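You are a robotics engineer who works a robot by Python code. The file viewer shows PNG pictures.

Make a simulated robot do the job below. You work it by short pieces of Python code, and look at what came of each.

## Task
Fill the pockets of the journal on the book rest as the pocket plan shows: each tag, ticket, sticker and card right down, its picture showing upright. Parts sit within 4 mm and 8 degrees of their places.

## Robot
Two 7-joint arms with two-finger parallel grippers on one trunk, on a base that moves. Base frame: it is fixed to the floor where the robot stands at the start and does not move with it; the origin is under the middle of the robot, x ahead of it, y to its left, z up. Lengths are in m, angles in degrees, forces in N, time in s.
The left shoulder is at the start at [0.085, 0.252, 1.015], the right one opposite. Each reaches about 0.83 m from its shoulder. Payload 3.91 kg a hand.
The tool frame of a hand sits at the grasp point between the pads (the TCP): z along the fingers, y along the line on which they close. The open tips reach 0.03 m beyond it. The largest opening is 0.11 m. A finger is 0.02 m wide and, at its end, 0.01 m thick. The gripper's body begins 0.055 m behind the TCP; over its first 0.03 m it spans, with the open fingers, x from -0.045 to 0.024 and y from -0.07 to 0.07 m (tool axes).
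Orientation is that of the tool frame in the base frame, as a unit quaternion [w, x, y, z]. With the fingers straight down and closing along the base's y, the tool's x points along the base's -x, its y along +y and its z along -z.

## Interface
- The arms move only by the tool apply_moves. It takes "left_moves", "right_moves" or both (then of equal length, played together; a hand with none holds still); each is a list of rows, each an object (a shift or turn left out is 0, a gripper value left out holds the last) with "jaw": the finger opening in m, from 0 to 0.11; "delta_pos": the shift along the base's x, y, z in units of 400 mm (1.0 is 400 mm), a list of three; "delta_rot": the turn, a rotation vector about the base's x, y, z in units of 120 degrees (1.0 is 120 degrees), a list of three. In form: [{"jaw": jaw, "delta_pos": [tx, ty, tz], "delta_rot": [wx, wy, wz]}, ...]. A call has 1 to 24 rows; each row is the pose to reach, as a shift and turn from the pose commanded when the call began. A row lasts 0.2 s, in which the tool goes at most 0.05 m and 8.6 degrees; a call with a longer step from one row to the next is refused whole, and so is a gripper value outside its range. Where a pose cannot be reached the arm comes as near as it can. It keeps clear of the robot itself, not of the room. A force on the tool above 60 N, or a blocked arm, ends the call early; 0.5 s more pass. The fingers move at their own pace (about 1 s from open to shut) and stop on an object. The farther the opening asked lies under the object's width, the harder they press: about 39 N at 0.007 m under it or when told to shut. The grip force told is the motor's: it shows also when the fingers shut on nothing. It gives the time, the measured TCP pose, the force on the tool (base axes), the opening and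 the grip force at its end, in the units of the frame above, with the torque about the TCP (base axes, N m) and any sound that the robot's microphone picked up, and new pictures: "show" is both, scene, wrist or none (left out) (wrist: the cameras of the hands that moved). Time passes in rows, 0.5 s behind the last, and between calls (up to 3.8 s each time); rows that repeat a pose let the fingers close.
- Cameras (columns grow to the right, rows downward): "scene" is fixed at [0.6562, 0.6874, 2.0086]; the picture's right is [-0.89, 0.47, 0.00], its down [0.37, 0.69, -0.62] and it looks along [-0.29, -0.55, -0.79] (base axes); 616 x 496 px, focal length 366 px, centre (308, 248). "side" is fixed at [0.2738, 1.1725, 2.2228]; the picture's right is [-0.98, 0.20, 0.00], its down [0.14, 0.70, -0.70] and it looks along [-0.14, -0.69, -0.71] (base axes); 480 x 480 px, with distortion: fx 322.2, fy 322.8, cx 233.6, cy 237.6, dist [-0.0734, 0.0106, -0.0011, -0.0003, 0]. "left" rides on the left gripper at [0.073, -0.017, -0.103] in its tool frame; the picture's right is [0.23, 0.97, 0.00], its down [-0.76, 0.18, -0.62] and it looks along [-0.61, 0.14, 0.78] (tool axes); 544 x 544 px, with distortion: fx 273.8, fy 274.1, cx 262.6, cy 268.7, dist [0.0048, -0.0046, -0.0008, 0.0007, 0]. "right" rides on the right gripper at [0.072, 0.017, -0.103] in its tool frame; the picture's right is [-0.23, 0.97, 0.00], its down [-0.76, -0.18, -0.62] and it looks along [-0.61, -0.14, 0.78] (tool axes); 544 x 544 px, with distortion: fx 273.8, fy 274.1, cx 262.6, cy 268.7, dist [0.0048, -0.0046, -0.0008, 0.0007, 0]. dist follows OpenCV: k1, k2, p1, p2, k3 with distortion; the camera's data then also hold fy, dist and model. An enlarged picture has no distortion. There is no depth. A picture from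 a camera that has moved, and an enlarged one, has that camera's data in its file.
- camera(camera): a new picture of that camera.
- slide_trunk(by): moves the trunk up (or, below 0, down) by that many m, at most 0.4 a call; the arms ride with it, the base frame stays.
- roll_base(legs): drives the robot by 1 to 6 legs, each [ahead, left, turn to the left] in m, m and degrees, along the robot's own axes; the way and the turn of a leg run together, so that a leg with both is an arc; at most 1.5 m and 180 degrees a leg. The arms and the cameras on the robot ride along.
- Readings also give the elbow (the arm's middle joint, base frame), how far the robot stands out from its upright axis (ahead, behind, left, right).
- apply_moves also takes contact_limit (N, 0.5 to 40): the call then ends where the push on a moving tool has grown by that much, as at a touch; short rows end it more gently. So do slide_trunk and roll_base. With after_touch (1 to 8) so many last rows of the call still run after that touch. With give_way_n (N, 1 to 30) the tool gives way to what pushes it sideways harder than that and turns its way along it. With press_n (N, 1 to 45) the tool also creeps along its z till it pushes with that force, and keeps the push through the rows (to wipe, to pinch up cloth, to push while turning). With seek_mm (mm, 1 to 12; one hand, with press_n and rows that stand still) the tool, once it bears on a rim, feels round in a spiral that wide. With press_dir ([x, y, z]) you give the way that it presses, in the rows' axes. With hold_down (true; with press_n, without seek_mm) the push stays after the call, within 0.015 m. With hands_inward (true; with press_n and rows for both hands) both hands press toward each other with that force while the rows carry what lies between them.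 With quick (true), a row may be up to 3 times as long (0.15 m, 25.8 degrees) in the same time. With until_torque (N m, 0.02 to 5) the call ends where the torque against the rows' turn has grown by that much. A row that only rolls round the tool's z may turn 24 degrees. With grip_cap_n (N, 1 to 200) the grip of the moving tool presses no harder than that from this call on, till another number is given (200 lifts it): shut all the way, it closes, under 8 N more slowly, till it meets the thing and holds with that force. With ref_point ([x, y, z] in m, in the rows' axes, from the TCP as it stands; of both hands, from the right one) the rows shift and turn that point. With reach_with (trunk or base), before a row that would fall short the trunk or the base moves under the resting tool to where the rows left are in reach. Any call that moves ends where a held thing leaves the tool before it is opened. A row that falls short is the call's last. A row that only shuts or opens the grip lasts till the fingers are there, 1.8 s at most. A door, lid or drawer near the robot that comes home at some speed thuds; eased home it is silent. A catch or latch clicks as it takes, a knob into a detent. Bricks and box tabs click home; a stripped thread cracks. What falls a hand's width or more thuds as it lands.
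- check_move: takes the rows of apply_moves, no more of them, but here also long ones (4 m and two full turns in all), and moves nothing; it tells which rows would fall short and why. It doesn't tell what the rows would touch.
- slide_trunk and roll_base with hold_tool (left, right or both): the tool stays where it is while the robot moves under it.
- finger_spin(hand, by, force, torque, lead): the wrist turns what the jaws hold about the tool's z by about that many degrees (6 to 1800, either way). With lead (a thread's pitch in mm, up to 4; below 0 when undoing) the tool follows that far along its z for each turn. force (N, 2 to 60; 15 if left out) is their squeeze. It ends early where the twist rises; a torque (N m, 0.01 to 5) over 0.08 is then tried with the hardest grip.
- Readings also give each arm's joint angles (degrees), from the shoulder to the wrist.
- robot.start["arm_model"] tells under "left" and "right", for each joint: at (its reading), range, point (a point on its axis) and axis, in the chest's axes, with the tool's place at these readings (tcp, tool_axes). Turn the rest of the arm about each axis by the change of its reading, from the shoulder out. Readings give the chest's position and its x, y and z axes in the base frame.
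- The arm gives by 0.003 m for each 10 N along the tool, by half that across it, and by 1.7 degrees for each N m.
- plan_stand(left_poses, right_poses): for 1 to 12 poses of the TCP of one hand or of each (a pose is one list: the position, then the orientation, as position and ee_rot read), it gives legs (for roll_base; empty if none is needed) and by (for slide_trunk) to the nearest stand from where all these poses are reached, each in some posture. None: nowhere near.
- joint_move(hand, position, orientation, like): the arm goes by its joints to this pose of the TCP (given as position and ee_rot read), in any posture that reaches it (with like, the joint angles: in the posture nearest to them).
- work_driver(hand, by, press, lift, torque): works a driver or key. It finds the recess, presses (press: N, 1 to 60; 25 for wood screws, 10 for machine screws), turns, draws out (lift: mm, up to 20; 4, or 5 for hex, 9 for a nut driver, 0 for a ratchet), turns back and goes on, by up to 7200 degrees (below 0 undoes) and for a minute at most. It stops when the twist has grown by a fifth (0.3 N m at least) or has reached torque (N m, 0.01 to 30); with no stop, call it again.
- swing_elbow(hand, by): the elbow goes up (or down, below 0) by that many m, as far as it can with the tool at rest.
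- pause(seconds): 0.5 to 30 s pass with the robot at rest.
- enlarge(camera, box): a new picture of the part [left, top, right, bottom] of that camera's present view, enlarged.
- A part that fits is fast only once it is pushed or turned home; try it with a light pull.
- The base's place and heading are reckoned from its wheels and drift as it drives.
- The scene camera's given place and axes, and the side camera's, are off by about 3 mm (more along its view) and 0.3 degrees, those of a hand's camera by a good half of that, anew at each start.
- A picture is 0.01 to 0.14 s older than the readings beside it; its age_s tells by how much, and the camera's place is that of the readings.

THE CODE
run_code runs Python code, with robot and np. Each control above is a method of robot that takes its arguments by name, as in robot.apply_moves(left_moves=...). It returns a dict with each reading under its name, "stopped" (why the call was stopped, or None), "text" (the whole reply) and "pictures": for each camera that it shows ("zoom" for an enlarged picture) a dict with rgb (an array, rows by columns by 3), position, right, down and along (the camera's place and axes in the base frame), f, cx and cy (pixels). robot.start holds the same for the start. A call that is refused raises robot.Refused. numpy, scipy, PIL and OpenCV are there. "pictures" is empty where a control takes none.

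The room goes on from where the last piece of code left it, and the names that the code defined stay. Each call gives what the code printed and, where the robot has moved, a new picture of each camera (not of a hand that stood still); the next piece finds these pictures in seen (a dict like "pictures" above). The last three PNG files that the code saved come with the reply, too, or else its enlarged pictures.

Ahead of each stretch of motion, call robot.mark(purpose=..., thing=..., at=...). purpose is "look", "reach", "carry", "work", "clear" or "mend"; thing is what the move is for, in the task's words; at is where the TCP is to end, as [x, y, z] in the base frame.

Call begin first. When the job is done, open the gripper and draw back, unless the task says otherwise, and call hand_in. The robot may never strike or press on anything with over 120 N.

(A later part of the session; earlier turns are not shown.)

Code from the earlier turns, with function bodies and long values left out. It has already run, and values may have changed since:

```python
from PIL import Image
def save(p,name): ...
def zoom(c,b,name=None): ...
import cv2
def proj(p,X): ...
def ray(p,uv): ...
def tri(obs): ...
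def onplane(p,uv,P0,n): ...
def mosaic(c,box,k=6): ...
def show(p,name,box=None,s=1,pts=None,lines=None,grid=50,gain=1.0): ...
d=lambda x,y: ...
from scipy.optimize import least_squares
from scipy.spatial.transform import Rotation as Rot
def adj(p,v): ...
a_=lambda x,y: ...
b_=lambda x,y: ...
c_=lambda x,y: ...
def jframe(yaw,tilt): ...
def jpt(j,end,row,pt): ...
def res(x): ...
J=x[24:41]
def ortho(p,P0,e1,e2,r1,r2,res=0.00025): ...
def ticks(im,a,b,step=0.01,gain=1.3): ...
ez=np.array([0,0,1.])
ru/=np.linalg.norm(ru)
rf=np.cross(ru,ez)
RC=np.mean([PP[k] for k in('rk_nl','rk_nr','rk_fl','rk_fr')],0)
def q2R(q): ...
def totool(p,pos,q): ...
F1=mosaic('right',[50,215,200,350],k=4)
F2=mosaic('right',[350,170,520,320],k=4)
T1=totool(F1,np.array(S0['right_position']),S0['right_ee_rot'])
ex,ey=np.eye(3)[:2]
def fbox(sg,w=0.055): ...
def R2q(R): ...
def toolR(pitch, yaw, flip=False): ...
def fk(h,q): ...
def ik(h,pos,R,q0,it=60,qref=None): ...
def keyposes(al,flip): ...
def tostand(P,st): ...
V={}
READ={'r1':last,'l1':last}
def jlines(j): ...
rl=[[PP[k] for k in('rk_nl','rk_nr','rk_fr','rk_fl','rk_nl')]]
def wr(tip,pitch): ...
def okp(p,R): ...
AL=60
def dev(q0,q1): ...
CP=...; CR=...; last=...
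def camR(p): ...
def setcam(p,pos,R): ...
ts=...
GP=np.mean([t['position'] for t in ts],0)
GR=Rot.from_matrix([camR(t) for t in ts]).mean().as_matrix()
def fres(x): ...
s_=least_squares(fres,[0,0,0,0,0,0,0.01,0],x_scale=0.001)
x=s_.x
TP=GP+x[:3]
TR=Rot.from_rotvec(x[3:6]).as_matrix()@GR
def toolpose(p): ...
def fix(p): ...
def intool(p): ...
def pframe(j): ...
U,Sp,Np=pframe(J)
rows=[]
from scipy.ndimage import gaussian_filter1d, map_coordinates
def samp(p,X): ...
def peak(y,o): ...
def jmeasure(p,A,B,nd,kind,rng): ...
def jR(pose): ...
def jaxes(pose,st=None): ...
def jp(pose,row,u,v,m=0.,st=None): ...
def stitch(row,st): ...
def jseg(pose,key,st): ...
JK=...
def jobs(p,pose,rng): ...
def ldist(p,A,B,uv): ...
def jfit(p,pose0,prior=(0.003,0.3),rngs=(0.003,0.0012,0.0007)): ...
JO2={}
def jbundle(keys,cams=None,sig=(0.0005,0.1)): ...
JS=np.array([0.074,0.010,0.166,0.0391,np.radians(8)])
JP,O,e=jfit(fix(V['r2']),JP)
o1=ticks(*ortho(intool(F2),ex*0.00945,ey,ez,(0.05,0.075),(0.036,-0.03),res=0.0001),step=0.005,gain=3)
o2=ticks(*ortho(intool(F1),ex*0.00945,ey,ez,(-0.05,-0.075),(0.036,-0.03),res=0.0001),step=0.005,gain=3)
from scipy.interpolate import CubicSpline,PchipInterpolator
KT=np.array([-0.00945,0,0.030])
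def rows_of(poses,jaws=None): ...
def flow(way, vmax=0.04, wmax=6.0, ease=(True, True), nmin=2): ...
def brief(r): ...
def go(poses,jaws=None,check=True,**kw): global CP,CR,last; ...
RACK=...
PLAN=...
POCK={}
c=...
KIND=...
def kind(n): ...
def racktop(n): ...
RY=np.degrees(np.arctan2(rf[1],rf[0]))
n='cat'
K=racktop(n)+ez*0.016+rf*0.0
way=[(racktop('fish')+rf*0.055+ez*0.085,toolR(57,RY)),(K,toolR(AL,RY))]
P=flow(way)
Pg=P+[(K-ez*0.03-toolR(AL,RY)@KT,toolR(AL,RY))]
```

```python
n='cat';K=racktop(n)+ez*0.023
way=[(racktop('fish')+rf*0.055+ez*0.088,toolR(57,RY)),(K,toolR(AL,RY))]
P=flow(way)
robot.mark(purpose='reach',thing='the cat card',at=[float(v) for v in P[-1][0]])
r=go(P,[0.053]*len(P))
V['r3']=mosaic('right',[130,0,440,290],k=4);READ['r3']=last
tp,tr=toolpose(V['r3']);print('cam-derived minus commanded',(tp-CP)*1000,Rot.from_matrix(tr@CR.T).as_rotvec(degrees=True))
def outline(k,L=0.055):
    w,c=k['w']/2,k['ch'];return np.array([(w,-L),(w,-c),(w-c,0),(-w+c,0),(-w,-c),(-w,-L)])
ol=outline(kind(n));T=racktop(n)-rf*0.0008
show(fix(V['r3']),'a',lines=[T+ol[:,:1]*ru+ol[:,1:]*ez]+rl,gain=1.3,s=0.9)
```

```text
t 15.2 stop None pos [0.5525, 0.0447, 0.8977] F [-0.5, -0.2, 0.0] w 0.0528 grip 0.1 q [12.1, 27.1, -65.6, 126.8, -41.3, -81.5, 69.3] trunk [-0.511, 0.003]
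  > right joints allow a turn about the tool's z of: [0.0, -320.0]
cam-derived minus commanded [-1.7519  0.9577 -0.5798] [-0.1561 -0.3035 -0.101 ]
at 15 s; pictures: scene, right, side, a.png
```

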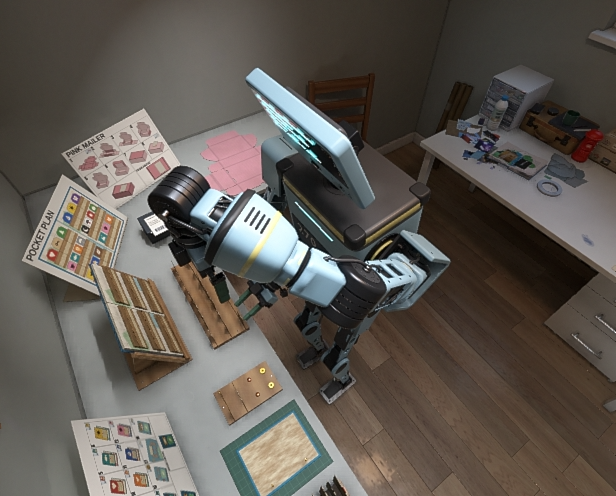

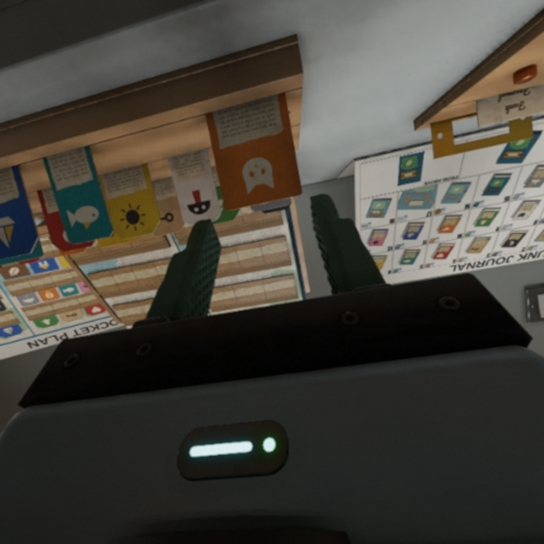

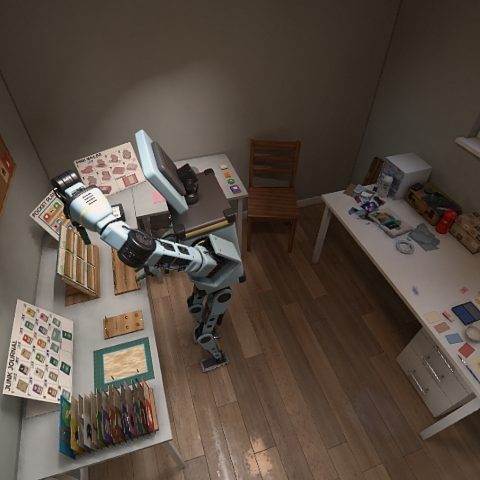

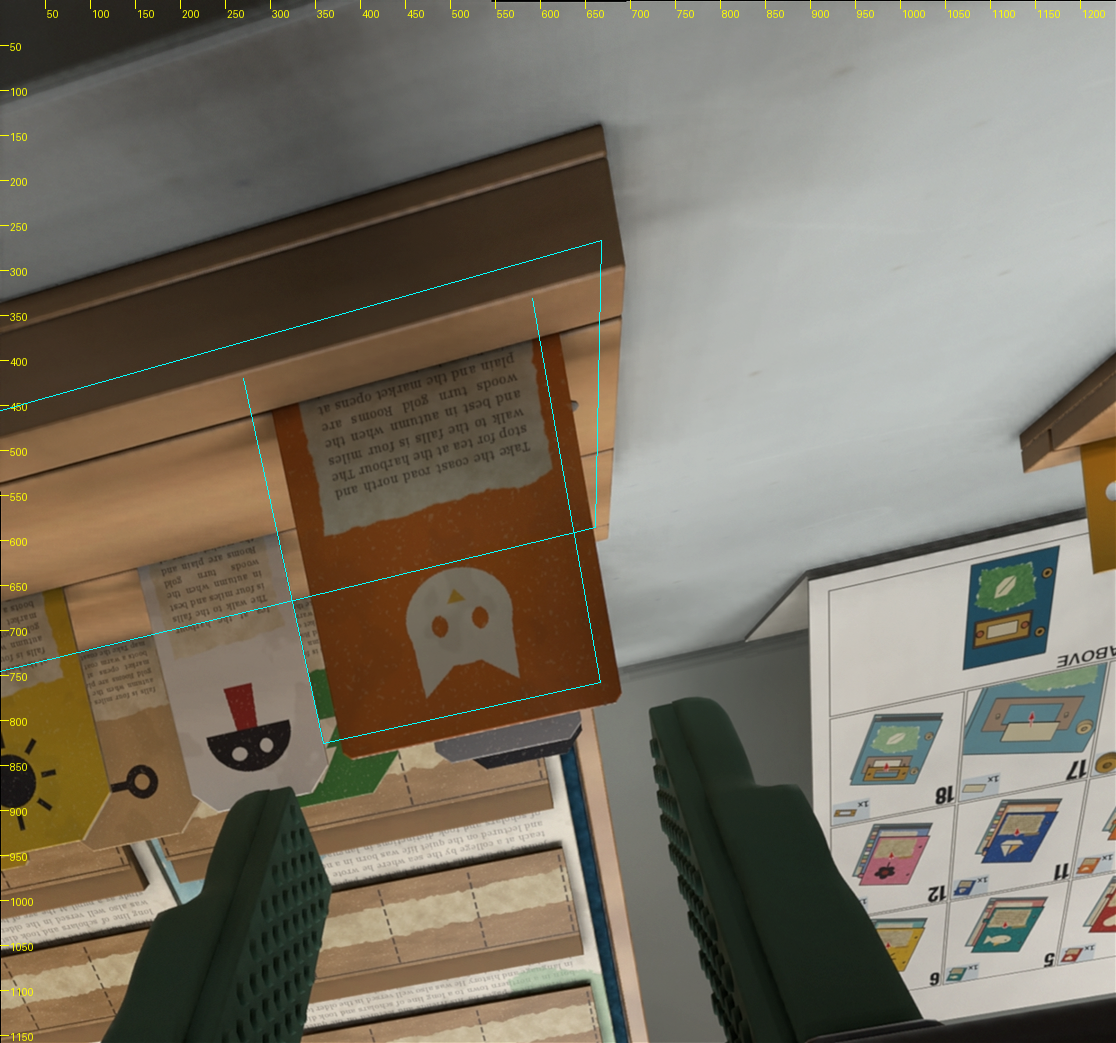

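```python
V['r3']=mosaic('right',[0,0,440,300],k=4)
def hand(p): return setcam(p,CP+CR@TP,CR@TR)     # the picture placed by the commanded pose
def emeasure(p,A,B,nd,rng):
    o=np.arange(-rng-0.001,rng+0.00101,0.00005);t=np.linspace(0,1,16)
    im,ok=samp(p,A+t[:,None,None]*(B-A)+o[None,:,None]*nd)
    if not ok.all(): return None
    g=np.sqrt(im+1).mean(0);y=np.linalg.norm(gaussian_filter1d(g,3,axis=0,order=1),axis=1)[20:-20]
    pk=peak(y,o[20:-20])
    if pk is None or y.max()<0.04: return None
    return proj(p,(A+B)/2+pk*nd),y.max()
def csegs(k,lo=0.048,w=None,hi=None,bottom=None):
    w=(k['w'] if w is None else w)/2;c=max(k['ch'],0.002);S=[]
    hs=np.linspace(-(hi or c+0.002),-lo,9)
    for sg in(1,-1):
        for a,b in zip(hs[:-1],hs[1:]): S.append(((sg*w,a),(sg*w,b),(sg,0)))
    us=np.linspace(-0.5,0.5,5)*(k['w']-2*c-0.003)
    for a,b in zip(us[:-1],us[1:]): S.append(((a,0),(b,0),(0,1)))
    if bottom:
        us=np.linspace(-0.5,0.5,5)*(k['w']-0.014)
        for a,b in zip(us[:-1],us[1:]): S.append(((a,-bottom),(b,-bottom),(0,-1)))
    return np.array(S,float)
def cobs(p,T,eu,eh,S,rng):
    O=[]
    for i,(a,b,nd) in enumerate(S):
        m=emeasure(p,T+a[0]*eu+a[1]*eh,T+b[0]*eu+b[1]*eh,nd[0]*eu+nd[1]*eh,rng)
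        if m is not None: O.append((i,m[0]))
    return O
def cres(p,T,eu,eh,S,O): return np.array([ldist(p,T+S[i,0,0]*eu+S[i,0,1]*eh,T+S[i,1,0]*eu+S[i,1,1]*eh,uv) for i,uv in O])
c=hand(V['r3']);names=['cat','fish','boat']
x=np.r_[ru*0.003+ez*0.003,0,0,0,0.0445,0.032,0.0575]
def place(x,n):
    R=Rot.from_rotvec(x[3:6]).as_matrix();T0=racktop('cat');T=racktop(n)-rf*0.0008
    if POCK[n][0]==1: T=T+ez*(x[8]-0.0575)
    return T0+x[:3]+R@(T-T0),R@ru,R@ez,csegs(kind(n),w=x[7] if POCK[n][0]==1 else x[6])
for rng in(0.003,0.001,0.0005):
    OO={n:cobs(c,*place(x,n),rng) for n in names}
    f=lambda x:np.r_[np.concatenate([cres(c,*place(x,n),OO[n]) for n in names])/0.4,x[3:6]/np.radians(0.4)]
    s=least_squares(f,x,x_scale=0.001,loss='cauchy');x=s.x
    print([len(v) for v in OO.values()],np.array([x[:3]@e for e in(ru,rf,ez)])*1000,np.degrees(x[3:6]),x[6:]*1000,np.median(abs(s.fun))*0.4)
for n in names: print(n,cres(c,*place(x,n),OO[n]).round(1))
G3=mosaic('right',[170,185,370,290],k=6);show(G3,'a',gain=3.5,s=1.2,grid=20)
ct=intool(G3);print([proj(ct,[sx*0.00945,sy*0.0264,0.03]).round(1) for sy in(-1,1) for sx in(1,-1)])
```

```text
[20, 13, 10] [ 2.0491 -1.9439  3.8861] [ 0.3716 -0.5461  0.4507] [43.5141 33.1719 57.254 ] 0.16410993629135998
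[20, 9, 5] [ 2.0205 -1.5651  3.8545] [ 0.3879 -0.9383  0.159 ] [43.6519 33.0186 57.2564] 0.07219491151723356
[20, 9, 5] [ 2.0239 -1.6178  3.8599] [ 0.3919 -0.9612  0.1728] [43.6421 33.019  57.2558] 0.07416232645939498
cat [ 0.1  0.1  0.1  0.  -0.1 -0.1 -0.  -0.1  0.1  0.1 -0.1 -0.1 -0.   0.  -0.1 -0.   0.   0.   0.2 -0.1]
fish [ 0.  -0.1  1.8 -0.1  0.1  0.1  0.1 -0.2 -2.5]
boat [ 0.5 -0.9 -0.1 -0.  -0.1]
[array([250.8, 200.8]), array([317.7, 371.7]), array([838.7,  73.1]), array([864.6, 261.9])]
at 15 s; pictures: a.png
```

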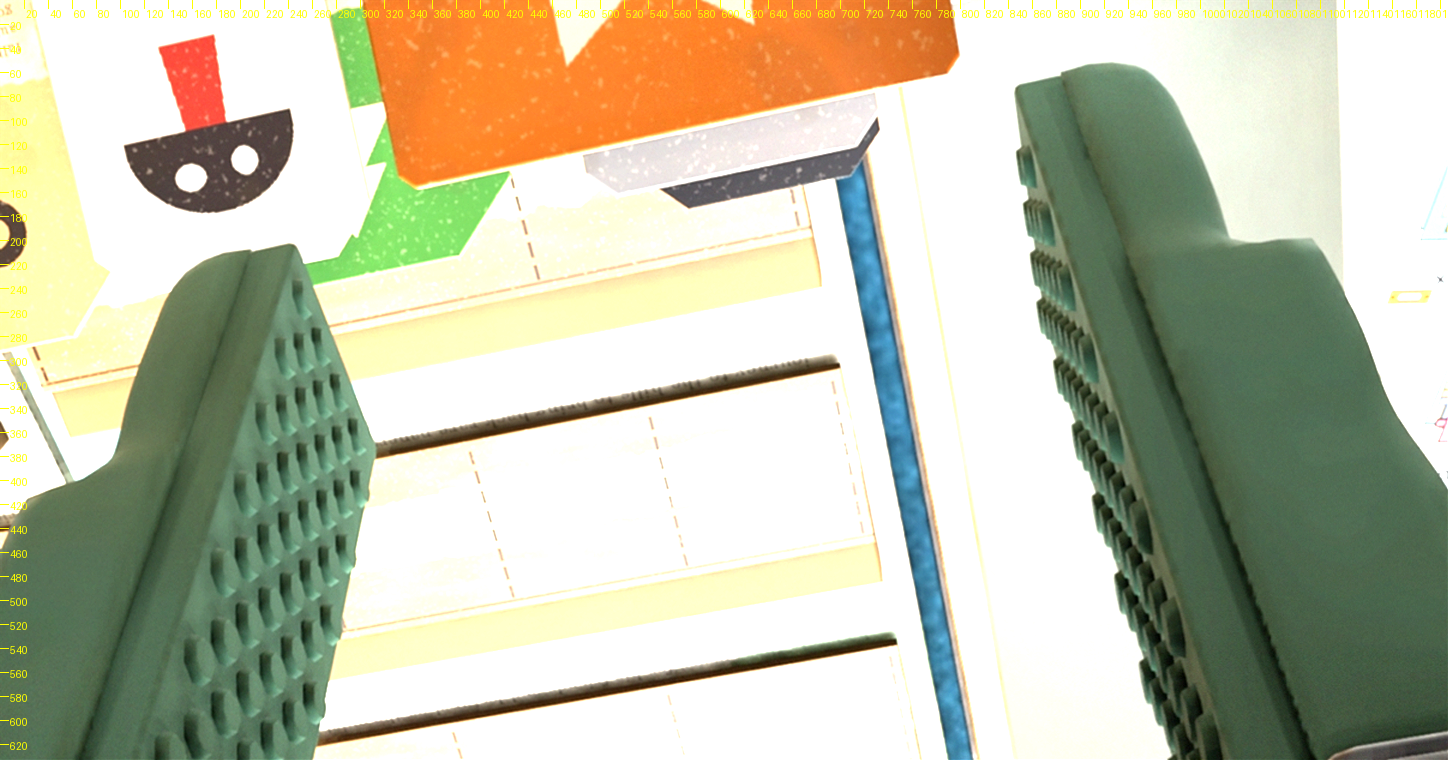

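```python
def fres(x):
    pos=GP+x[:3];R=Rot.from_rotvec(x[3:6]).as_matrix()@GR;a=x[6];w=0.05505+x[7];w3=0.0264+x[7]
    c1,c2,c3=setcam(F1,pos,R),setcam(F2,pos,R),setcam(G3,pos,R)
    r=[proj(c1,[a,-w,0.03])-(451.2,55.0),proj(c1,[-a,-w,0.03])-(507.8,162.6),proj(c2,[a,w,0.03])-(64.25,58),proj(c2,[-a,w,0.03])-(64.5,190),
       (proj(c3,[a,-w3,0.03])-(245.3,202))/1.5,(proj(c3,[-a,-w3,0.03])-(315,375))/1.5,(proj(c3,[a,w3,0.03])-(845.8,72))/1.5]
    e=[ldist(c1,[-a,-w,0.03],[-a,-w,-0.02],np.array([395,437.5])),ldist(c3,[a,w3,0.03],[a,w3,-0.02],np.array([1235,755])/1.2)/3]
    return np.r_[np.concatenate(r)/0.8,np.array(e)/0.8,x[:3]/0.0018,x[3:6]/np.radians(0.17),(a-0.01)/0.001,x[7]/0.001]
s_=least_squares(fres,[0,0,0,0,0,0,0.01,0],x_scale=0.001,loss='soft_l1');xx=s_.x
print(xx[:3]*1000,np.degrees(xx[3:6]),xx[6:]*1000,s_.fun.round(1))
TP=GP+xx[:3];TR=Rot.from_rotvec(xx[3:6]).as_matrix()@GR;print(TP)
c=hand(V['r3']);T,eu,eh,_=place(x,'cat')
im,a,b=ortho(c,T,eu,eh,(0.04,-0.2),(0.006,-0.066),res=0.00016);Image.fromarray(ticks(im,a,b,gain=1.8)).save('a.png')
```

```text
[ 2.2465  1.7596 -2.7294] [-0.2898 -0.0119  0.0522] [9.6668 1.029 ] [ 0.1  0.3  0.4  0.3  0.6 -0.2  0.1  0.9  0.6 -0.1 -1.4 -1.4 -0.8 -0.1  0.1  0.   1.2  1.  -1.5 -1.7 -0.1  0.3 -0.3  1. ]
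[ 0.0738  0.0166 -0.1057]
at 15 s; pictures: a.png
```

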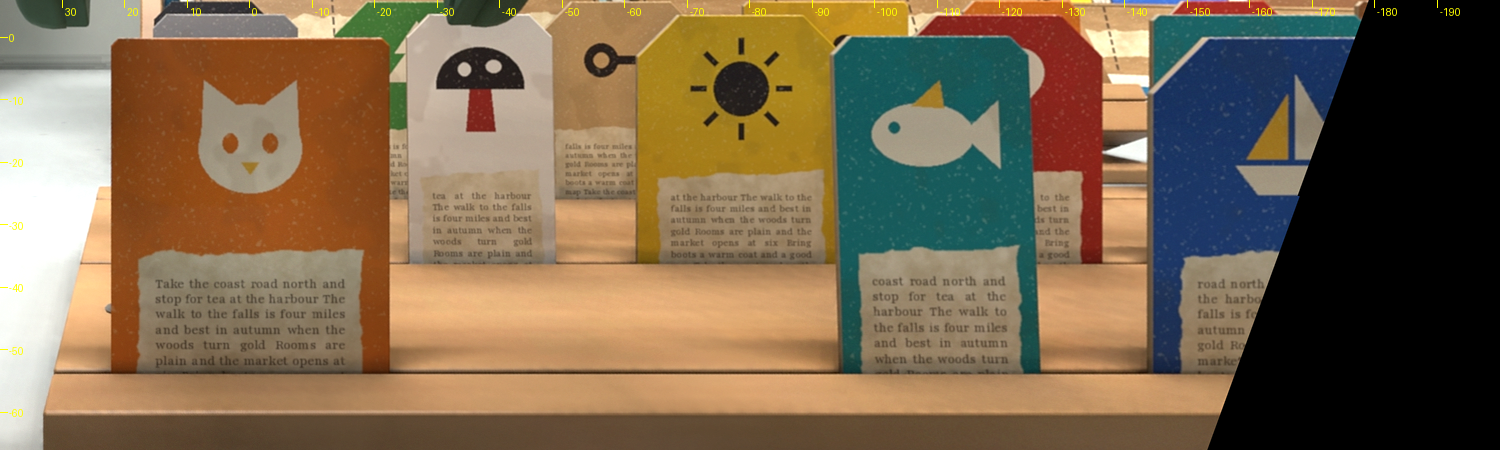

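```python
KT=np.array([-0.00967,0,0.030]);PD=0.0047
for k in KIND.values(): k['top']=0.0536
KIND[0]['w']=KIND[2]['w']=0.04475;KIND[2]['ch']=0.0015;KIND[2]['hc']=-0.0045
def cfit(p,T0,R0,S,prior=(0.004,0.5,2.5,0.5),rngs=(0.003,0.001,0.0005)):
    # R0 columns: left, up, front normal.  prior: shift, roll, lean, yaw
    def pl(x):
        R=R0@Rot.from_rotvec(x[3:]).as_matrix();return T0+x[:3],R[:,0],R[:,1]
    x=np.zeros(6)
    for rng in rngs:
        O=cobs(p,*pl(x),S,rng)
        f=lambda x:np.r_[cres(p,*pl(x),S,O)/0.4,x[:3]/prior[0],x[3:]/np.radians([prior[2],prior[3],prior[1]])]
        s=least_squares(f,x,x_scale=0.001,loss='soft_l1');s=least_squares(f,s.x,x_scale=0.001,loss='cauchy');x=s.x
    e=cres(p,*pl(x),S,O)
    return T0+x[:3],R0@Rot.from_rotvec(x[3:]).as_matrix(),int((abs(e)<0.7).sum()),len(S),x
RR=np.array([ru,ez,np.cross(ru,ez)]).T     # third column points away from the robot
ROFF=ru*0.002+ez*0.0035
def seecard(n,p=None,pic=True):
    if p is None: p=mosaic('right',[190,60,330,245],k=4)
    c=hand(p);T0=racktop(n)-rf*0.0008+ROFF
    T,R,good,tot,x=cfit(c,T0,RR,csegs(kind(n)))
    print(n,'good',good,'/',tot,'shift u,f,z',np.array([(T-T0)@e for e in(ru,rf,ez)]).round(5)*1000,'lean,yaw,roll',np.degrees(x[3:]).round(2))
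    if pic:
        ol=outline(kind(n));show(c,'a',lines=[T+ol[:,:1]*R[:,0]+ol[:,1:]*R[:,1]],s=0.5,gain=1.6,grid=0)
    return T,R,good
def grasppose(n,T,R):
    k=kind(n);K=T+R[:,1]*k['hc']+R[:,2]*(0.0008+PD)
    Rh=toolR(AL,RY);roll=np.arcsin(R[2,0]);Rh=Rot.from_rotvec(rf*roll).as_matrix()@Rh
    return K,Rh
T,R,good=seecard('cat',V['r3'],pic=False)
K,Rh=grasppose('cat',T,R);print(K-(CP+CR@KT),Rh[:,1],R[:,0])
o1=ticks(*ortho(intool(F2),ex*0.00967,ey,ez,(0.05,0.075),(0.036,-0.01),res=0.0001),step=0.005,gain=2)
o2=ticks(*ortho(intool(G3),ex*0.00967,ey,ez,(0.0214,0.0464),(0.036,-0.01),res=0.0001),step=0.005,gain=2)
Image.fromarray(np.hstack([o1,o2])).save('b.png')
```

```text
cat good 20 / 20 shift u,f,z [-0.05 -0.75  0.  ] lean,yaw,roll [-0.97  0.04  0.31]
[ 0.0037  0.0024 -0.0241] [-0.1121  0.9937  0.0054] [-0.1128  0.9936  0.0054]
at 15 s; pictures: b.png
```

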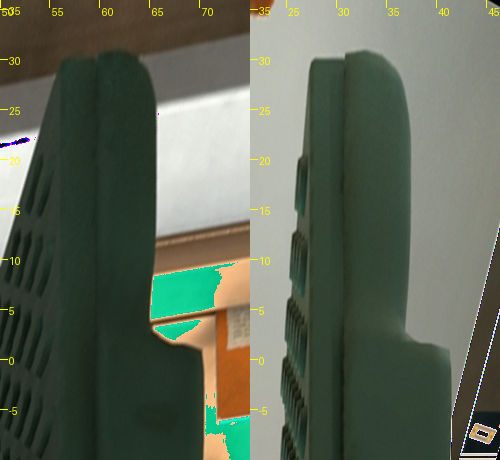

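```python
P=flow([(K+ez*0.012,Rh),(K,Rh)],vmax=0.012)
robot.mark(purpose='reach',thing='the cat card',at=[float(v) for v in P[-1][0]])
print(len(P))
r=go(P+[P[-1]],[None]*len(P)+[0.0],grip_cap_n=5)
V['g1']=mosaic('right',[190,60,350,270],k=5)
c=hand(V['g1'])
T2,R2,good,tot,x=cfit(c,T,R,csegs(kind('cat'),hi=0.022))
print(good,tot,(T2-T)@np.array([ru,rf,ez]).T*1000,np.degrees(x[3:]))
ol=outline(kind('cat'));show(c,'a',lines=[T2+ol[:,:1]*R2[:,0]+ol[:,1:]*R2[:,1]],s=0.9,gain=1.8,grid=0)
```

```text
5
t 17.4 stop None pos [0.557, 0.0486, 0.8732] F [0.0, 0.6, -0.2] w 0.0448 grip 5.5 q [11.5, 26.8, -65.3, 122.2, -41.9, -77.5, 72.6] trunk [-0.511, 0.003]
  > right joints allow a turn about the tool's z of: [10.0, -320.0]
20 20 [ 0.1743 -1.4497  0.6483] [-0.5341 -0.0303 -0.71  ]
at 17 s; pictures: scene, right, side, a.png
```

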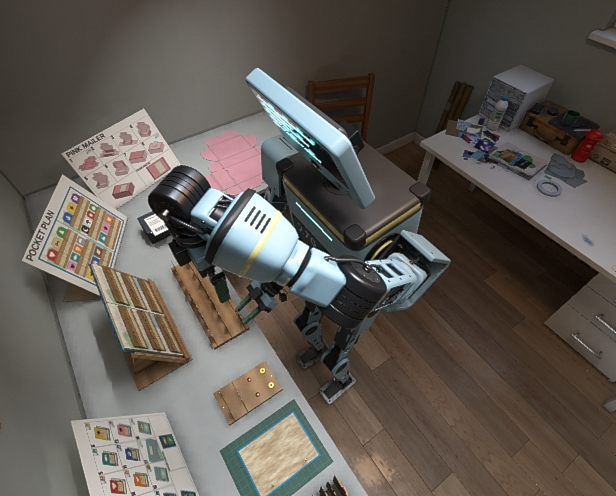

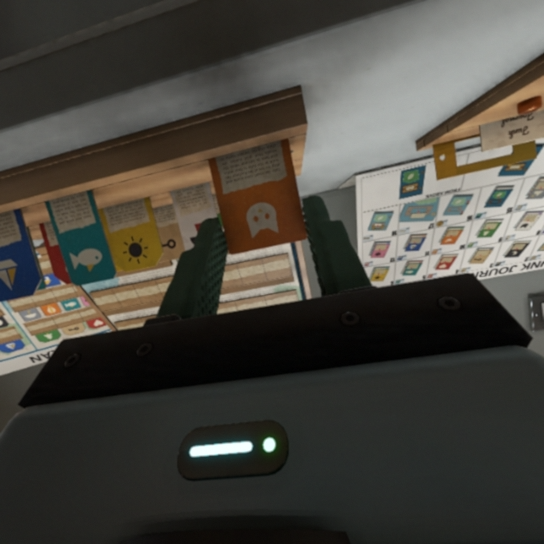

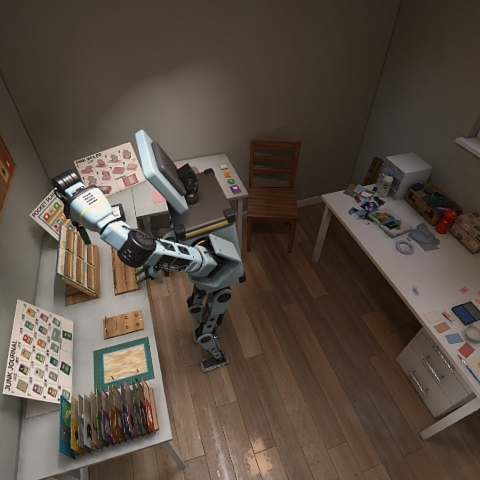

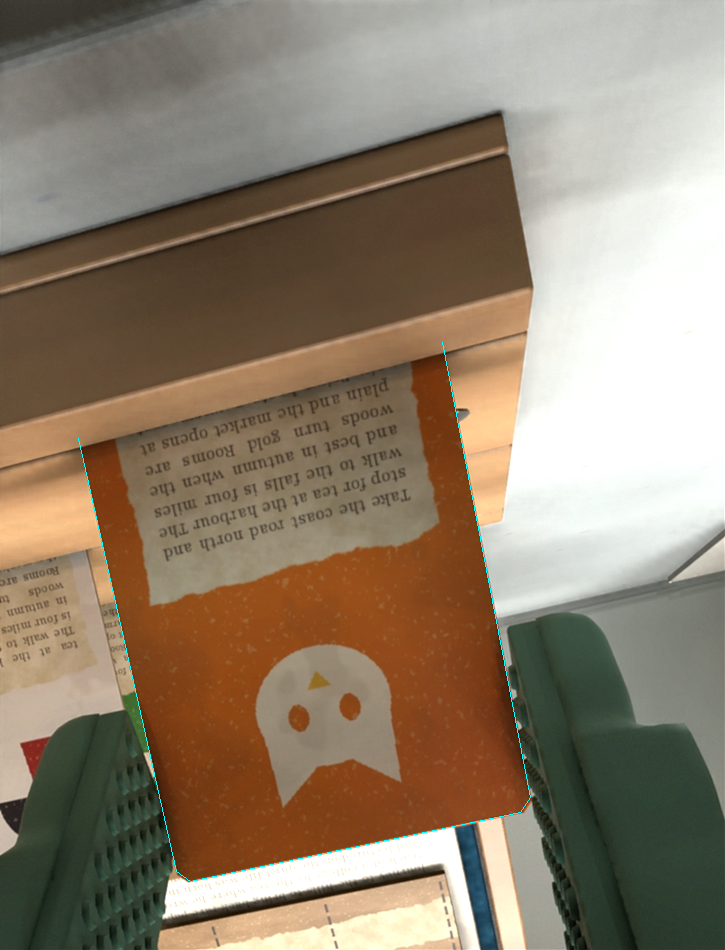

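```python
KIND[0]['w']=KIND[2]['w']=0.045
# rack edges in rack coordinates (u,f,z), each with the way to search
RE=[((u,-0.0686,0),(u+0.02,-0.0686,0),(0,0,1)) for u in np.arange(-0.19,0.19,0.02)]
RE+=[((sg*0.2,f,0),(sg*0.2,f+0.008,0),(1,0,0)) for sg in(1,-1) for f in(-0.066,-0.05,-0.04,-0.03,-0.02,0.01,0.03)]
RE+=[((sg*0.2,-0.0686,z),(sg*0.2,-0.0686,z+0.004),(1,0,0)) for sg in(1,-1) for z in(-0.012,-0.006)]
RB=np.array([ru,rf,ez]).T
G1=mosaic('right',[0,20,350,270],k=4)
Kp=racktop('cat')+ez*0.023;Rp=toolR(AL,RY);Pp=Kp-Rp@KT
for nm,c in(('pre',setcam(V['r3'],Pp+Rp@TP,Rp@TR)),('grasp',hand(G1))):
    out=[]
    for A,B,nd in RE:
        A,B,nd=RC+ROFF+RB@A,RC+ROFF+RB@B,RB@nd
        m=emeasure(c,A,B,nd,0.002)
        if m is not None:
            a,b=proj(c,np.array([(A+B)/2,(A+B)/2+nd*0.001]));out.append((np.round(RB.T@((A+B)/2-RC-ROFF)*1000).astype(int).tolist(),round(float((m[0]-a)@(b-a)/((b-a)@(b-a))),2)))
    print(nm,out)
    T2,R2,good,tot,x=cfit(c,racktop('cat')-rf*0.0008+ROFF,RR,csegs(kind('cat'),hi=0.022 if nm=='grasp' else None));print('  card',(T2-racktop('cat')-ROFF)@RB*1000,np.degrees(x[3:]))
tp,tr=toolpose(G1);print('cam-derived minus commanded',(tp-CP)*1000,Rot.from_matrix(tr@CR.T).as_rotvec(degrees=True))
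print('reading minus commanded',(np.array(last['right_position'])-CP)*1000,Rot.from_matrix(q2R(last['right_ee_rot'])@CR.T).as_rotvec(degrees=True))
print('pre: reading minus commanded',(np.array(READ['r3']['right_position'])-Pp)*1000,Rot.from_matrix(q2R(READ['r3']['right_ee_rot'])@Rp.T).as_rotvec(degrees=True))
```

```text
pre [([40, -69, 0], -1.13), ([60, -69, 0], -1.06), ([80, -69, 0], -0.97), ([100, -69, 0], -0.85), ([120, -69, 0], -0.78), ([140, -69, 0], -0.74), ([160, -69, 0], -0.68), ([180, -69, 0], -0.65), ([200, -62, 0], -0.05), ([200, -46, 0], -0.05), ([200, -36, 0], -0.03), ([200, -26, 0], -0.02), ([200, -16, 0], -0.04), ([200, 14, 0], -0.04), ([200, 34, 0], -0.05), ([200, -69, -10], 0.04), ([200, -69, -4], 0.04)]
  card [-0.1277 -0.786  -0.2718] [-0.9716  0.0373  0.3067]
grasp [([40, -69, 0], 0.21), ([60, -69, 0], 0.1), ([80, -69, 0], 0.02), ([100, -69, 0], -0.04), ([120, -69, 0], -0.09), ([140, -69, 0], -0.25), ([160, -69, 0], -0.34), ([180, -69, 0], -0.44), ([200, -62, 0], -0.17), ([200, -46, 0], -0.16), ([200, -36, 0], -0.14), ([200, -26, 0], -0.11), ([200, -16, 0], -0.13), ([200, 14, 0], -0.07), ([200, 34, 0], -0.07), ([200, -69, -10], -0.14), ([200, -69, -4], -0.09)]
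  card [ 0.0025 -2.0392  0.6784] [-1.4237 -0.0284 -0.3747]
cam-derived minus commanded [0.1372 0.7146 0.3985] [ 0.2244 -0.0164 -0.1217]
reading minus commanded [-0.0389  0.4014 -0.717 ] [ 0.1894  0.0344 -0.1937]
pre: reading minus commanded [-0.7588 -1.1144 -0.1204] [-0.2624 -0.131  -0.2375]
at 17 s; pictures: 496_zoom.png, 497_zoom.png, 498_zoom.png
```

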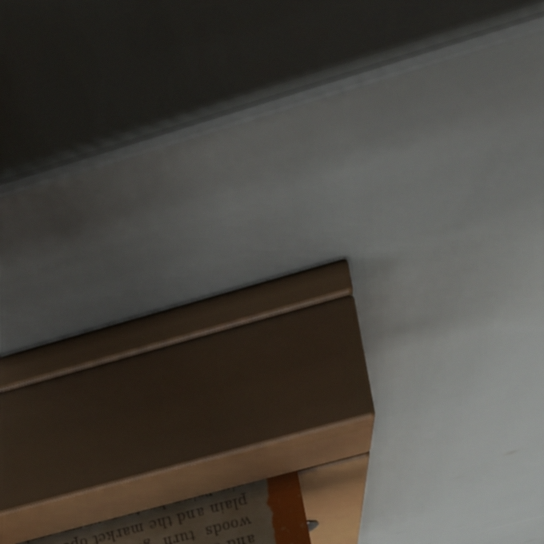

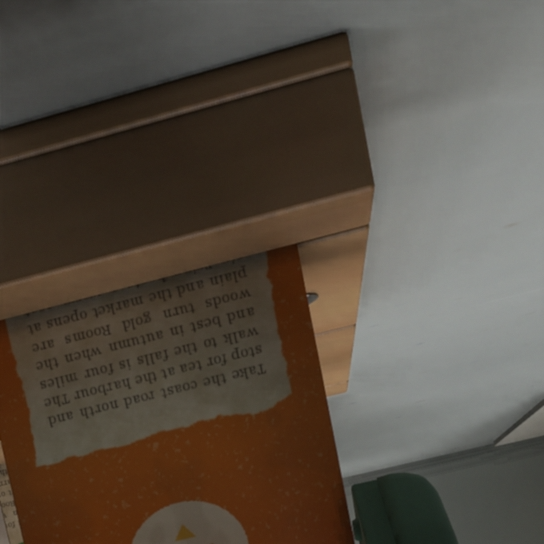

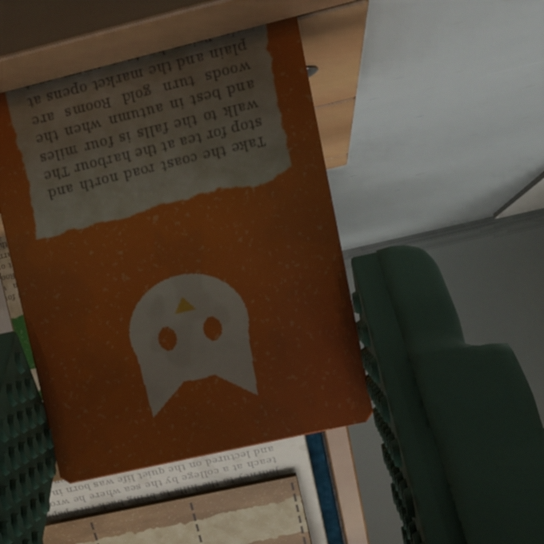

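```python
CL=0.0676
def inhand(T,R): return CR.T@(T-CP),CR.T@R
HT,HR=inhand(T2,R2);print(HT,Rot.from_matrix(HR).as_rotvec(degrees=True))
def pocketpose(n,pose,v,m,tilt=0.,du=0.):
    # tip corner and hand turn that put the foot of the card's front face at height v, m before the strip's face
    row,u=POCK[n];U,Sp,Np,S=jaxes(pose)
    Rt=Rot.from_rotvec(-U*np.radians(tilt)).as_matrix()@np.array([U,Sp,-Np]).T     # tilt>0: more upright
    T=jp(pose,row,u+du,v,m)+Rt[:,1]*CL;Rh=Rt@HR.T
    return T-Rh@HT+Rh@KT,Rh
def foot(p,R): return p+R@(HT-HR[:,1]*CL)
def carryway(n,pose,v=0.049,m=0.005):
    K0=CP+CR@KT;K1,R1=pocketpose(n,pose,v,m);row=RACK[n][0];U,Sp,Np,S=jaxes(pose)
    du=(K1-K0)@ru;df=(K1-K0)@rf;dz=K1[2]-K0[2]
    sl=lambda t:Rot.from_rotvec(Rot.from_matrix(R1@CR.T).as_rotvec()*t).as_matrix()@CR
    way=[(K0+ez*0.020,CR)]
    if row<2:
        way+=[(K0+ez*0.062+rf*0.014+ru*du*0.04,sl(0.15)),(K0+ez*max(0.088,0.07+dz*0.22)+rf*0.058+ru*du*0.25,sl(0.45))]
    else:
        way+=[(K0+ez*max(0.066,0.05+dz*0.2)+rf*0.022+ru*du*0.1,sl(0.25))]
    way+=[(K1+Np*0.035+Sp*0.004-U*du*0.06,sl(0.97)),(K1,R1)]
    return way
P=flow(carryway('cat',JP),vmax=0.036)
print(len(P));print(np.array([np.r_[RB.T@(foot(p,R)-RC-ROFF),RB.T@(p+R@TP-RC-ROFF)] for p,R in P])*1000)
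print(robot.check_move(right_moves=rows_of(P))['text'])
```

```text
[-0.011   0.      0.0222] [-24.4262 -24.7435  86.8768]
16
[[ 167.5601  -55.3598   -5.8874  184.5859 -210.1796   52.2795]
 [ 167.03    -54.8799   14.6367  184.0539 -209.5275   73.2603]
 [ 158.7365  -47.6675   43.2605  175.7316 -199.8253  108.0804]
 [ 137.7995  -34.1461   62.6029  154.746  -182.6015  135.5155]
 [ 110.635   -19.4749   73.1605  127.5324 -164.5243  152.6437]
 [  82.5807   -2.6475   76.5859   99.4307 -144.6009  161.4843]
 [  54.2546   14.6447   77.4315   71.059  -124.4459  166.9515]
 [  25.6412   31.7351   78.2189   42.4003 -104.6156  171.8675]
 [  -2.9206   49.0913   78.9535   13.7941  -84.6421  176.3107]
 [ -31.1123   67.1563   79.6357  -14.4407  -64.0912  180.3263]
 [ -58.5625   86.4017   80.2621  -41.9321  -42.5107  183.9321]
 [ -84.7593  107.3737   80.8242  -68.1675  -19.3893  187.1176]
 [-108.9163  130.7242   81.3068  -92.3591    5.8661  189.8367]
 [-128.2946  155.4265   79.0017 -111.764    32.0159  189.1789]
 [-137.1966  171.0289   69.4639 -120.6768   48.2036  180.2948]
 [-140.2217  176.7298   66.0252 -123.7052   54.0878  177.0594]]
every row is in reach
at 17 s; pictures: scene, side
```

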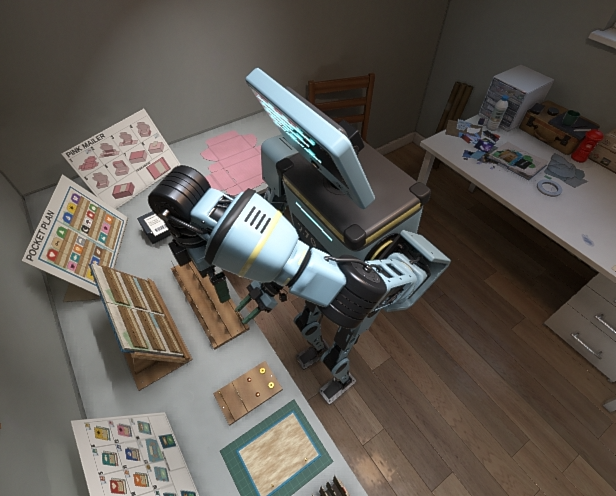

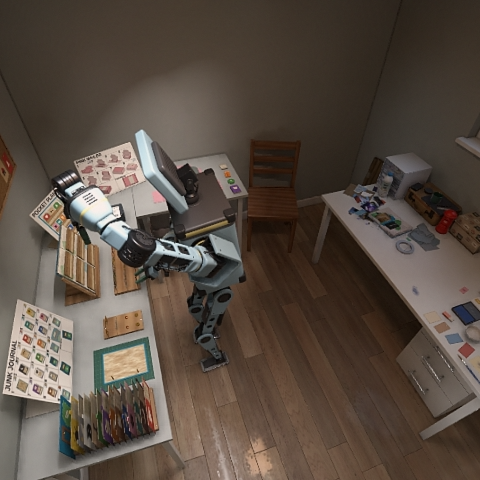

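```python
P=flow(carryway('cat',JP,v=0.050,m=0.007),vmax=0.036)
robot.mark(purpose='carry',thing='the cat card',at=[float(v) for v in P[-1][0]])
r=go(P)
V['p1']=mosaic('right',[120,20,544,300],k=4);c=hand(V['p1'])
ps,O,e=jfit(c,JP,rngs=(0.005,0.002,0.0012,0.0007));print('journal',(ps[:3]-JP[:3])@np.array(jaxes(JP)[:3]).T*1000,np.degrees(ps[3:]),len(O),e)
T3,R3,good,tot,x=cfit(c,CP+CR@HT,CR@HR,csegs(kind('cat'),hi=0.022,lo=0.06));print(good,tot,x[:3]@(CR@HR)*1000,np.degrees(x[3:]))
ol=outline(kind('cat'),CL)
show(c,'a',lines=[T3+ol[:,:1]*R3[:,0]+ol[:,1:]*R3[:,1]]+[jseg(ps,k,JS) for k,uv in O],s=0.8,gain=1.4,grid=0)
im,a,b=ortho(c,T3,R3[:,0],R3[:,1],(0.04,-0.04),(0.005,-0.095),res=0.000125);Image.fromarray(ticks(im,a,b,step=0.005,gain=1.5)).save('b.png')
```

```text
t 21.1 stop None pos [0.848, -0.2293, 0.9598] F [-0.4, 0.2, 0.1] w 0.0448 grip 6.0 q [41.7, 47.7, -30.9, 89.9, 41.6, -63.0, 23.7] trunk [-0.511, 0.003]
  > right joints allow a turn about the tool's z of: [220.0, -220.0]
journal [-1.4038 -2.2292  3.3701] [ 6.3571 61.7206 -0.1762] 22 0.09729142879183256
14 20 [ -0.2451  -0.2636 -10.0814] [-11.173    0.3673   0.2685]
at 21 s; pictures: scene, right, side, a.png, b.png
```

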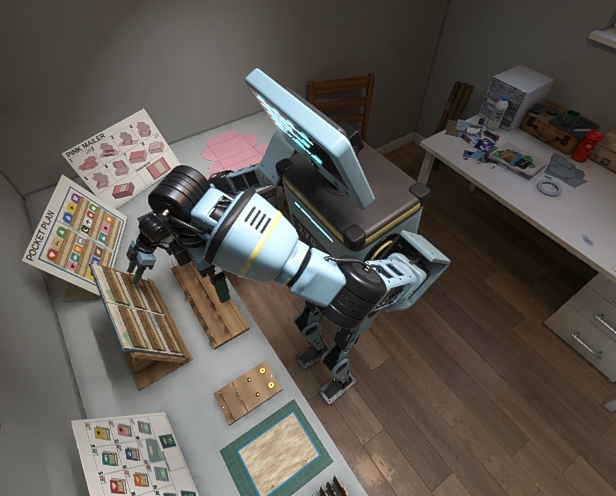

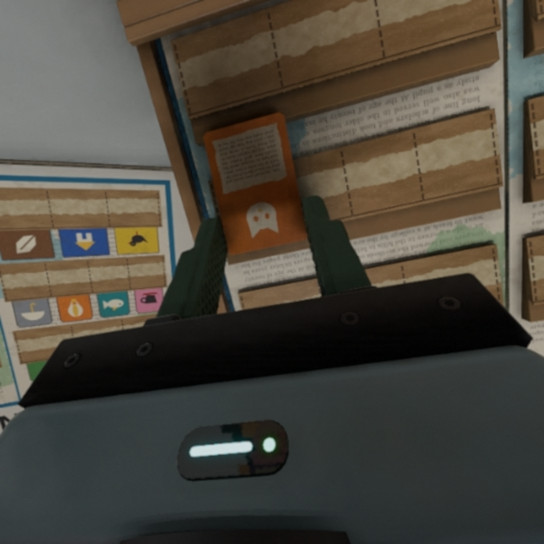

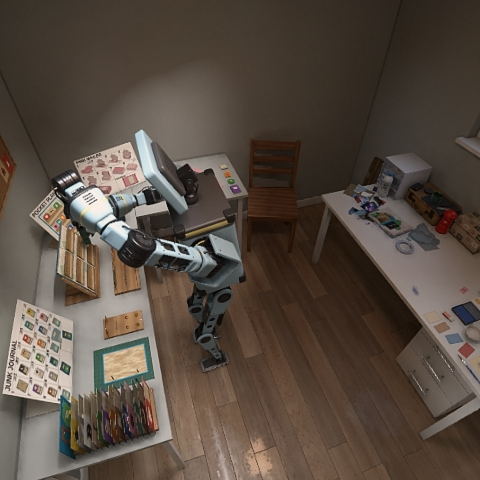

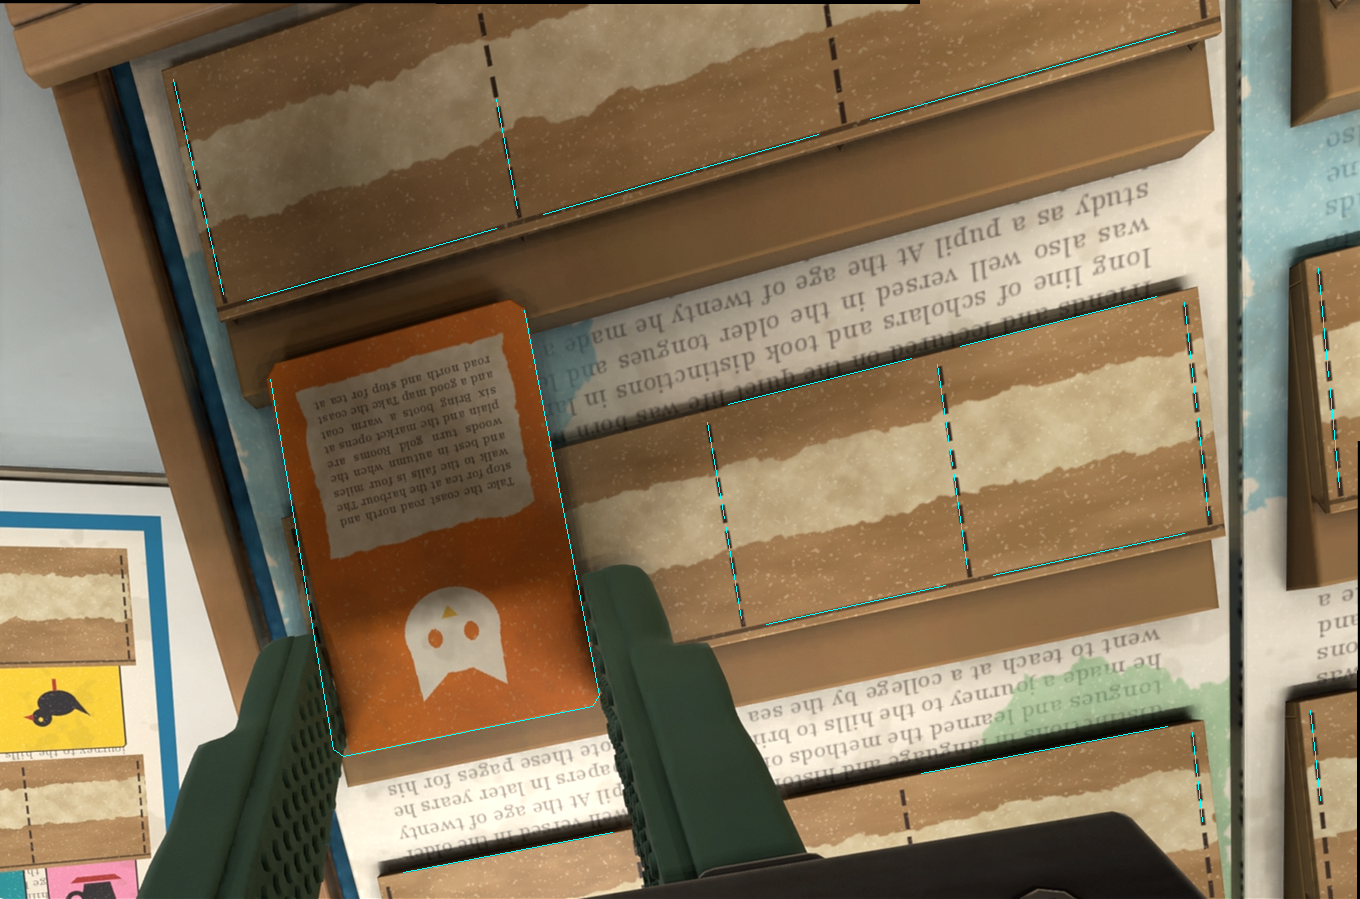

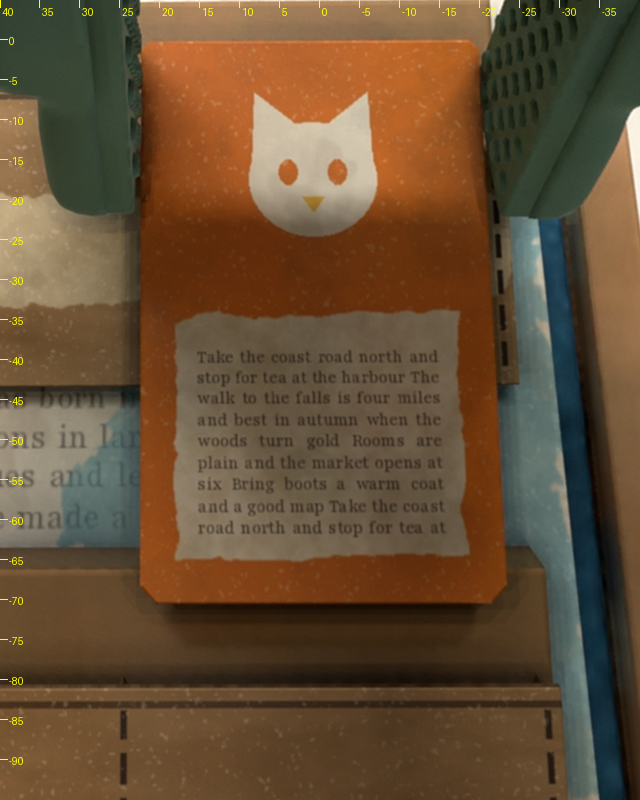

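```python
def emeasure(p,A,B,nd,rng):
    o=np.arange(-rng-0.0006,rng+0.00061,0.00005);t=np.linspace(0,1,24)
    im,ok=samp(p,A+t[:,None,None]*(B-A)+o[None,:,None]*nd)
    if not ok.all(): return None
    g=np.log(np.median(im,0)+8);gr=gaussian_filter1d(g,3,axis=0,order=1);lum=gr.mean(1,keepdims=True)
    y=np.sqrt(lum[:,0]**2+4*((gr-lum)**2).sum(1))[12:-12];o=o[12:-12]
    th=max(0.012,0.3*y.max())
    for i in range(1,len(y)-1):
        if y[i]>=th and y[i]>=y[max(0,i-5):i+6].max():
            pk=peak(y[i-1:i+2],o[i-1:i+2])
            return None if pk is None else (proj(p,(A+B)/2+pk*nd),y[i])
    return None
T3,R3,good,tot,x=cfit(c,CP+CR@HT,CR@HR,csegs(kind('cat'),hi=0.022,lo=0.062),prior=(0.001,0.5,1.5,0.3),rngs=(0.0015,0.0007,0.0004));print(good,tot,x[:3]@(CR@HR)*1000,np.degrees(x[3:]))
S_=csegs(kind('cat'),hi=0.022,lo=0.062,bottom=0.068);O_=cobs(c,T3,R3[:,0],R3[:,1],S_,0.0015);print([i for i,_ in O_],cres(c,T3,R3[:,0],R3[:,1],S_,O_).round(2))
im,a,b=ortho(c,T3,R3[:,0],R3[:,1],(0.04,-0.04),(0.005,-0.095),res=0.000125);Image.fromarray(ticks(im,a,b,step=0.005,gain=1.5)).save('b.png')
for u in(-0.012,0,0.012):
    m=emeasure(c,T3+R3[:,0]*(u-0.004)-R3[:,1]*0.068,T3+R3[:,0]*(u+0.004)-R3[:,1]*0.068,-R3[:,1],0.002);print((onplane(c,m[0],T3,R3[:,2])-T3)@R3*1000)
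```

```text
20 20 [ 0.044   0.0225 -0.7085] [-1.1915 -0.0124 -0.0023]
[0, 1, 2, 3, 4, 5, 6, 7, 8, 9, 10, 11, 12, 13, 14, 15, 16, 17, 18, 19, 20, 21, 22, 23] [-0.02  0.02 -0.59 -0.65  0.33  0.07  0.08 -0.02  0.12 -0.35  0.46  0.43 -0.06 -0.21 -0.14  0.08  0.15 -0.14 -0.06  0.06  2.58  2.71  2.67  2.9 ]
[-12.     -68.3388   0.    ]
[ -0.     -68.3454  -0.    ]
[ 12.     -68.3748   0.    ]
at 21 s; pictures: b.png
```

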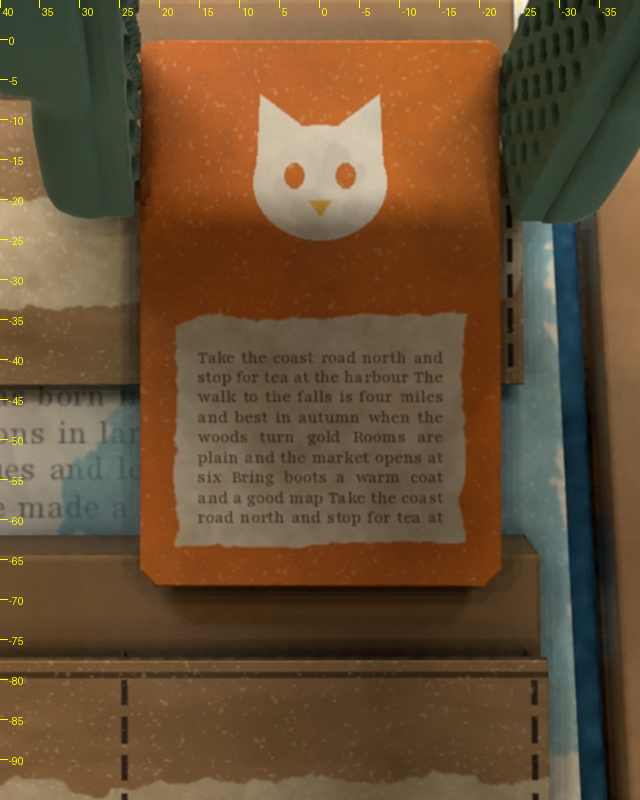

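```python
CL=0.068
U,Sp,Np,S=jaxes(ps);ims=[]
for row in(2,1):
    for u0,u1 in((-0.002,-0.02),(-0.156,-0.174),(0.02,0.002)):
        im,a,b=ortho(c,jp(ps,row,0,0),U,Sp,(u0,u1),(0.058,0.030),res=0.00005);ims.append(ticks(im[:560,:360],a[:360],b[:560],step=0.002,gain=1.6))
    print(row,(c['position']-jp(ps,row,0,0))@np.array([U,Sp,Np]).T*1000)
Image.fromarray(np.vstack([np.hstack(ims[:3]),np.hstack(ims[3:])])).save('a.png')
T3,R3,good,tot,x=cfit(c,CP+CR@HT,CR@HR,csegs(kind('cat'),hi=0.025,lo=0.064,bottom=CL),prior=(0.001,0.5,1.5,0.3),rngs=(0.0015,0.0007,0.0004));print(good,tot,x[:3]@(CR@HR)*1000,np.degrees(x[3:]))
def rel(n,pose,X):
    row,u=POCK[n];U,Sp,Np,S=jaxes(pose);return ((X-jp(pose,row,u,0))@np.array([U,Sp,Np]).T*1000).round(2)
print('top',rel('cat',ps,T3),'foot',rel('cat',ps,T3-R3[:,1]*CL),'tip',rel('cat',ps,CP+CR@KT))
```

```text
2 [-122.8928  113.5062  156.8994]
1 [-122.8928   40.2263  167.1982]
21 24 [ 0.0626  0.0313 -0.133 ] [-0.0215  0.1881 -0.0132]
top [  1.15 119.49   3.66] foot [ 1.31 51.49  3.41] tip [  1.13 114.25  -2.43]
at 21 s; pictures: a.png
```

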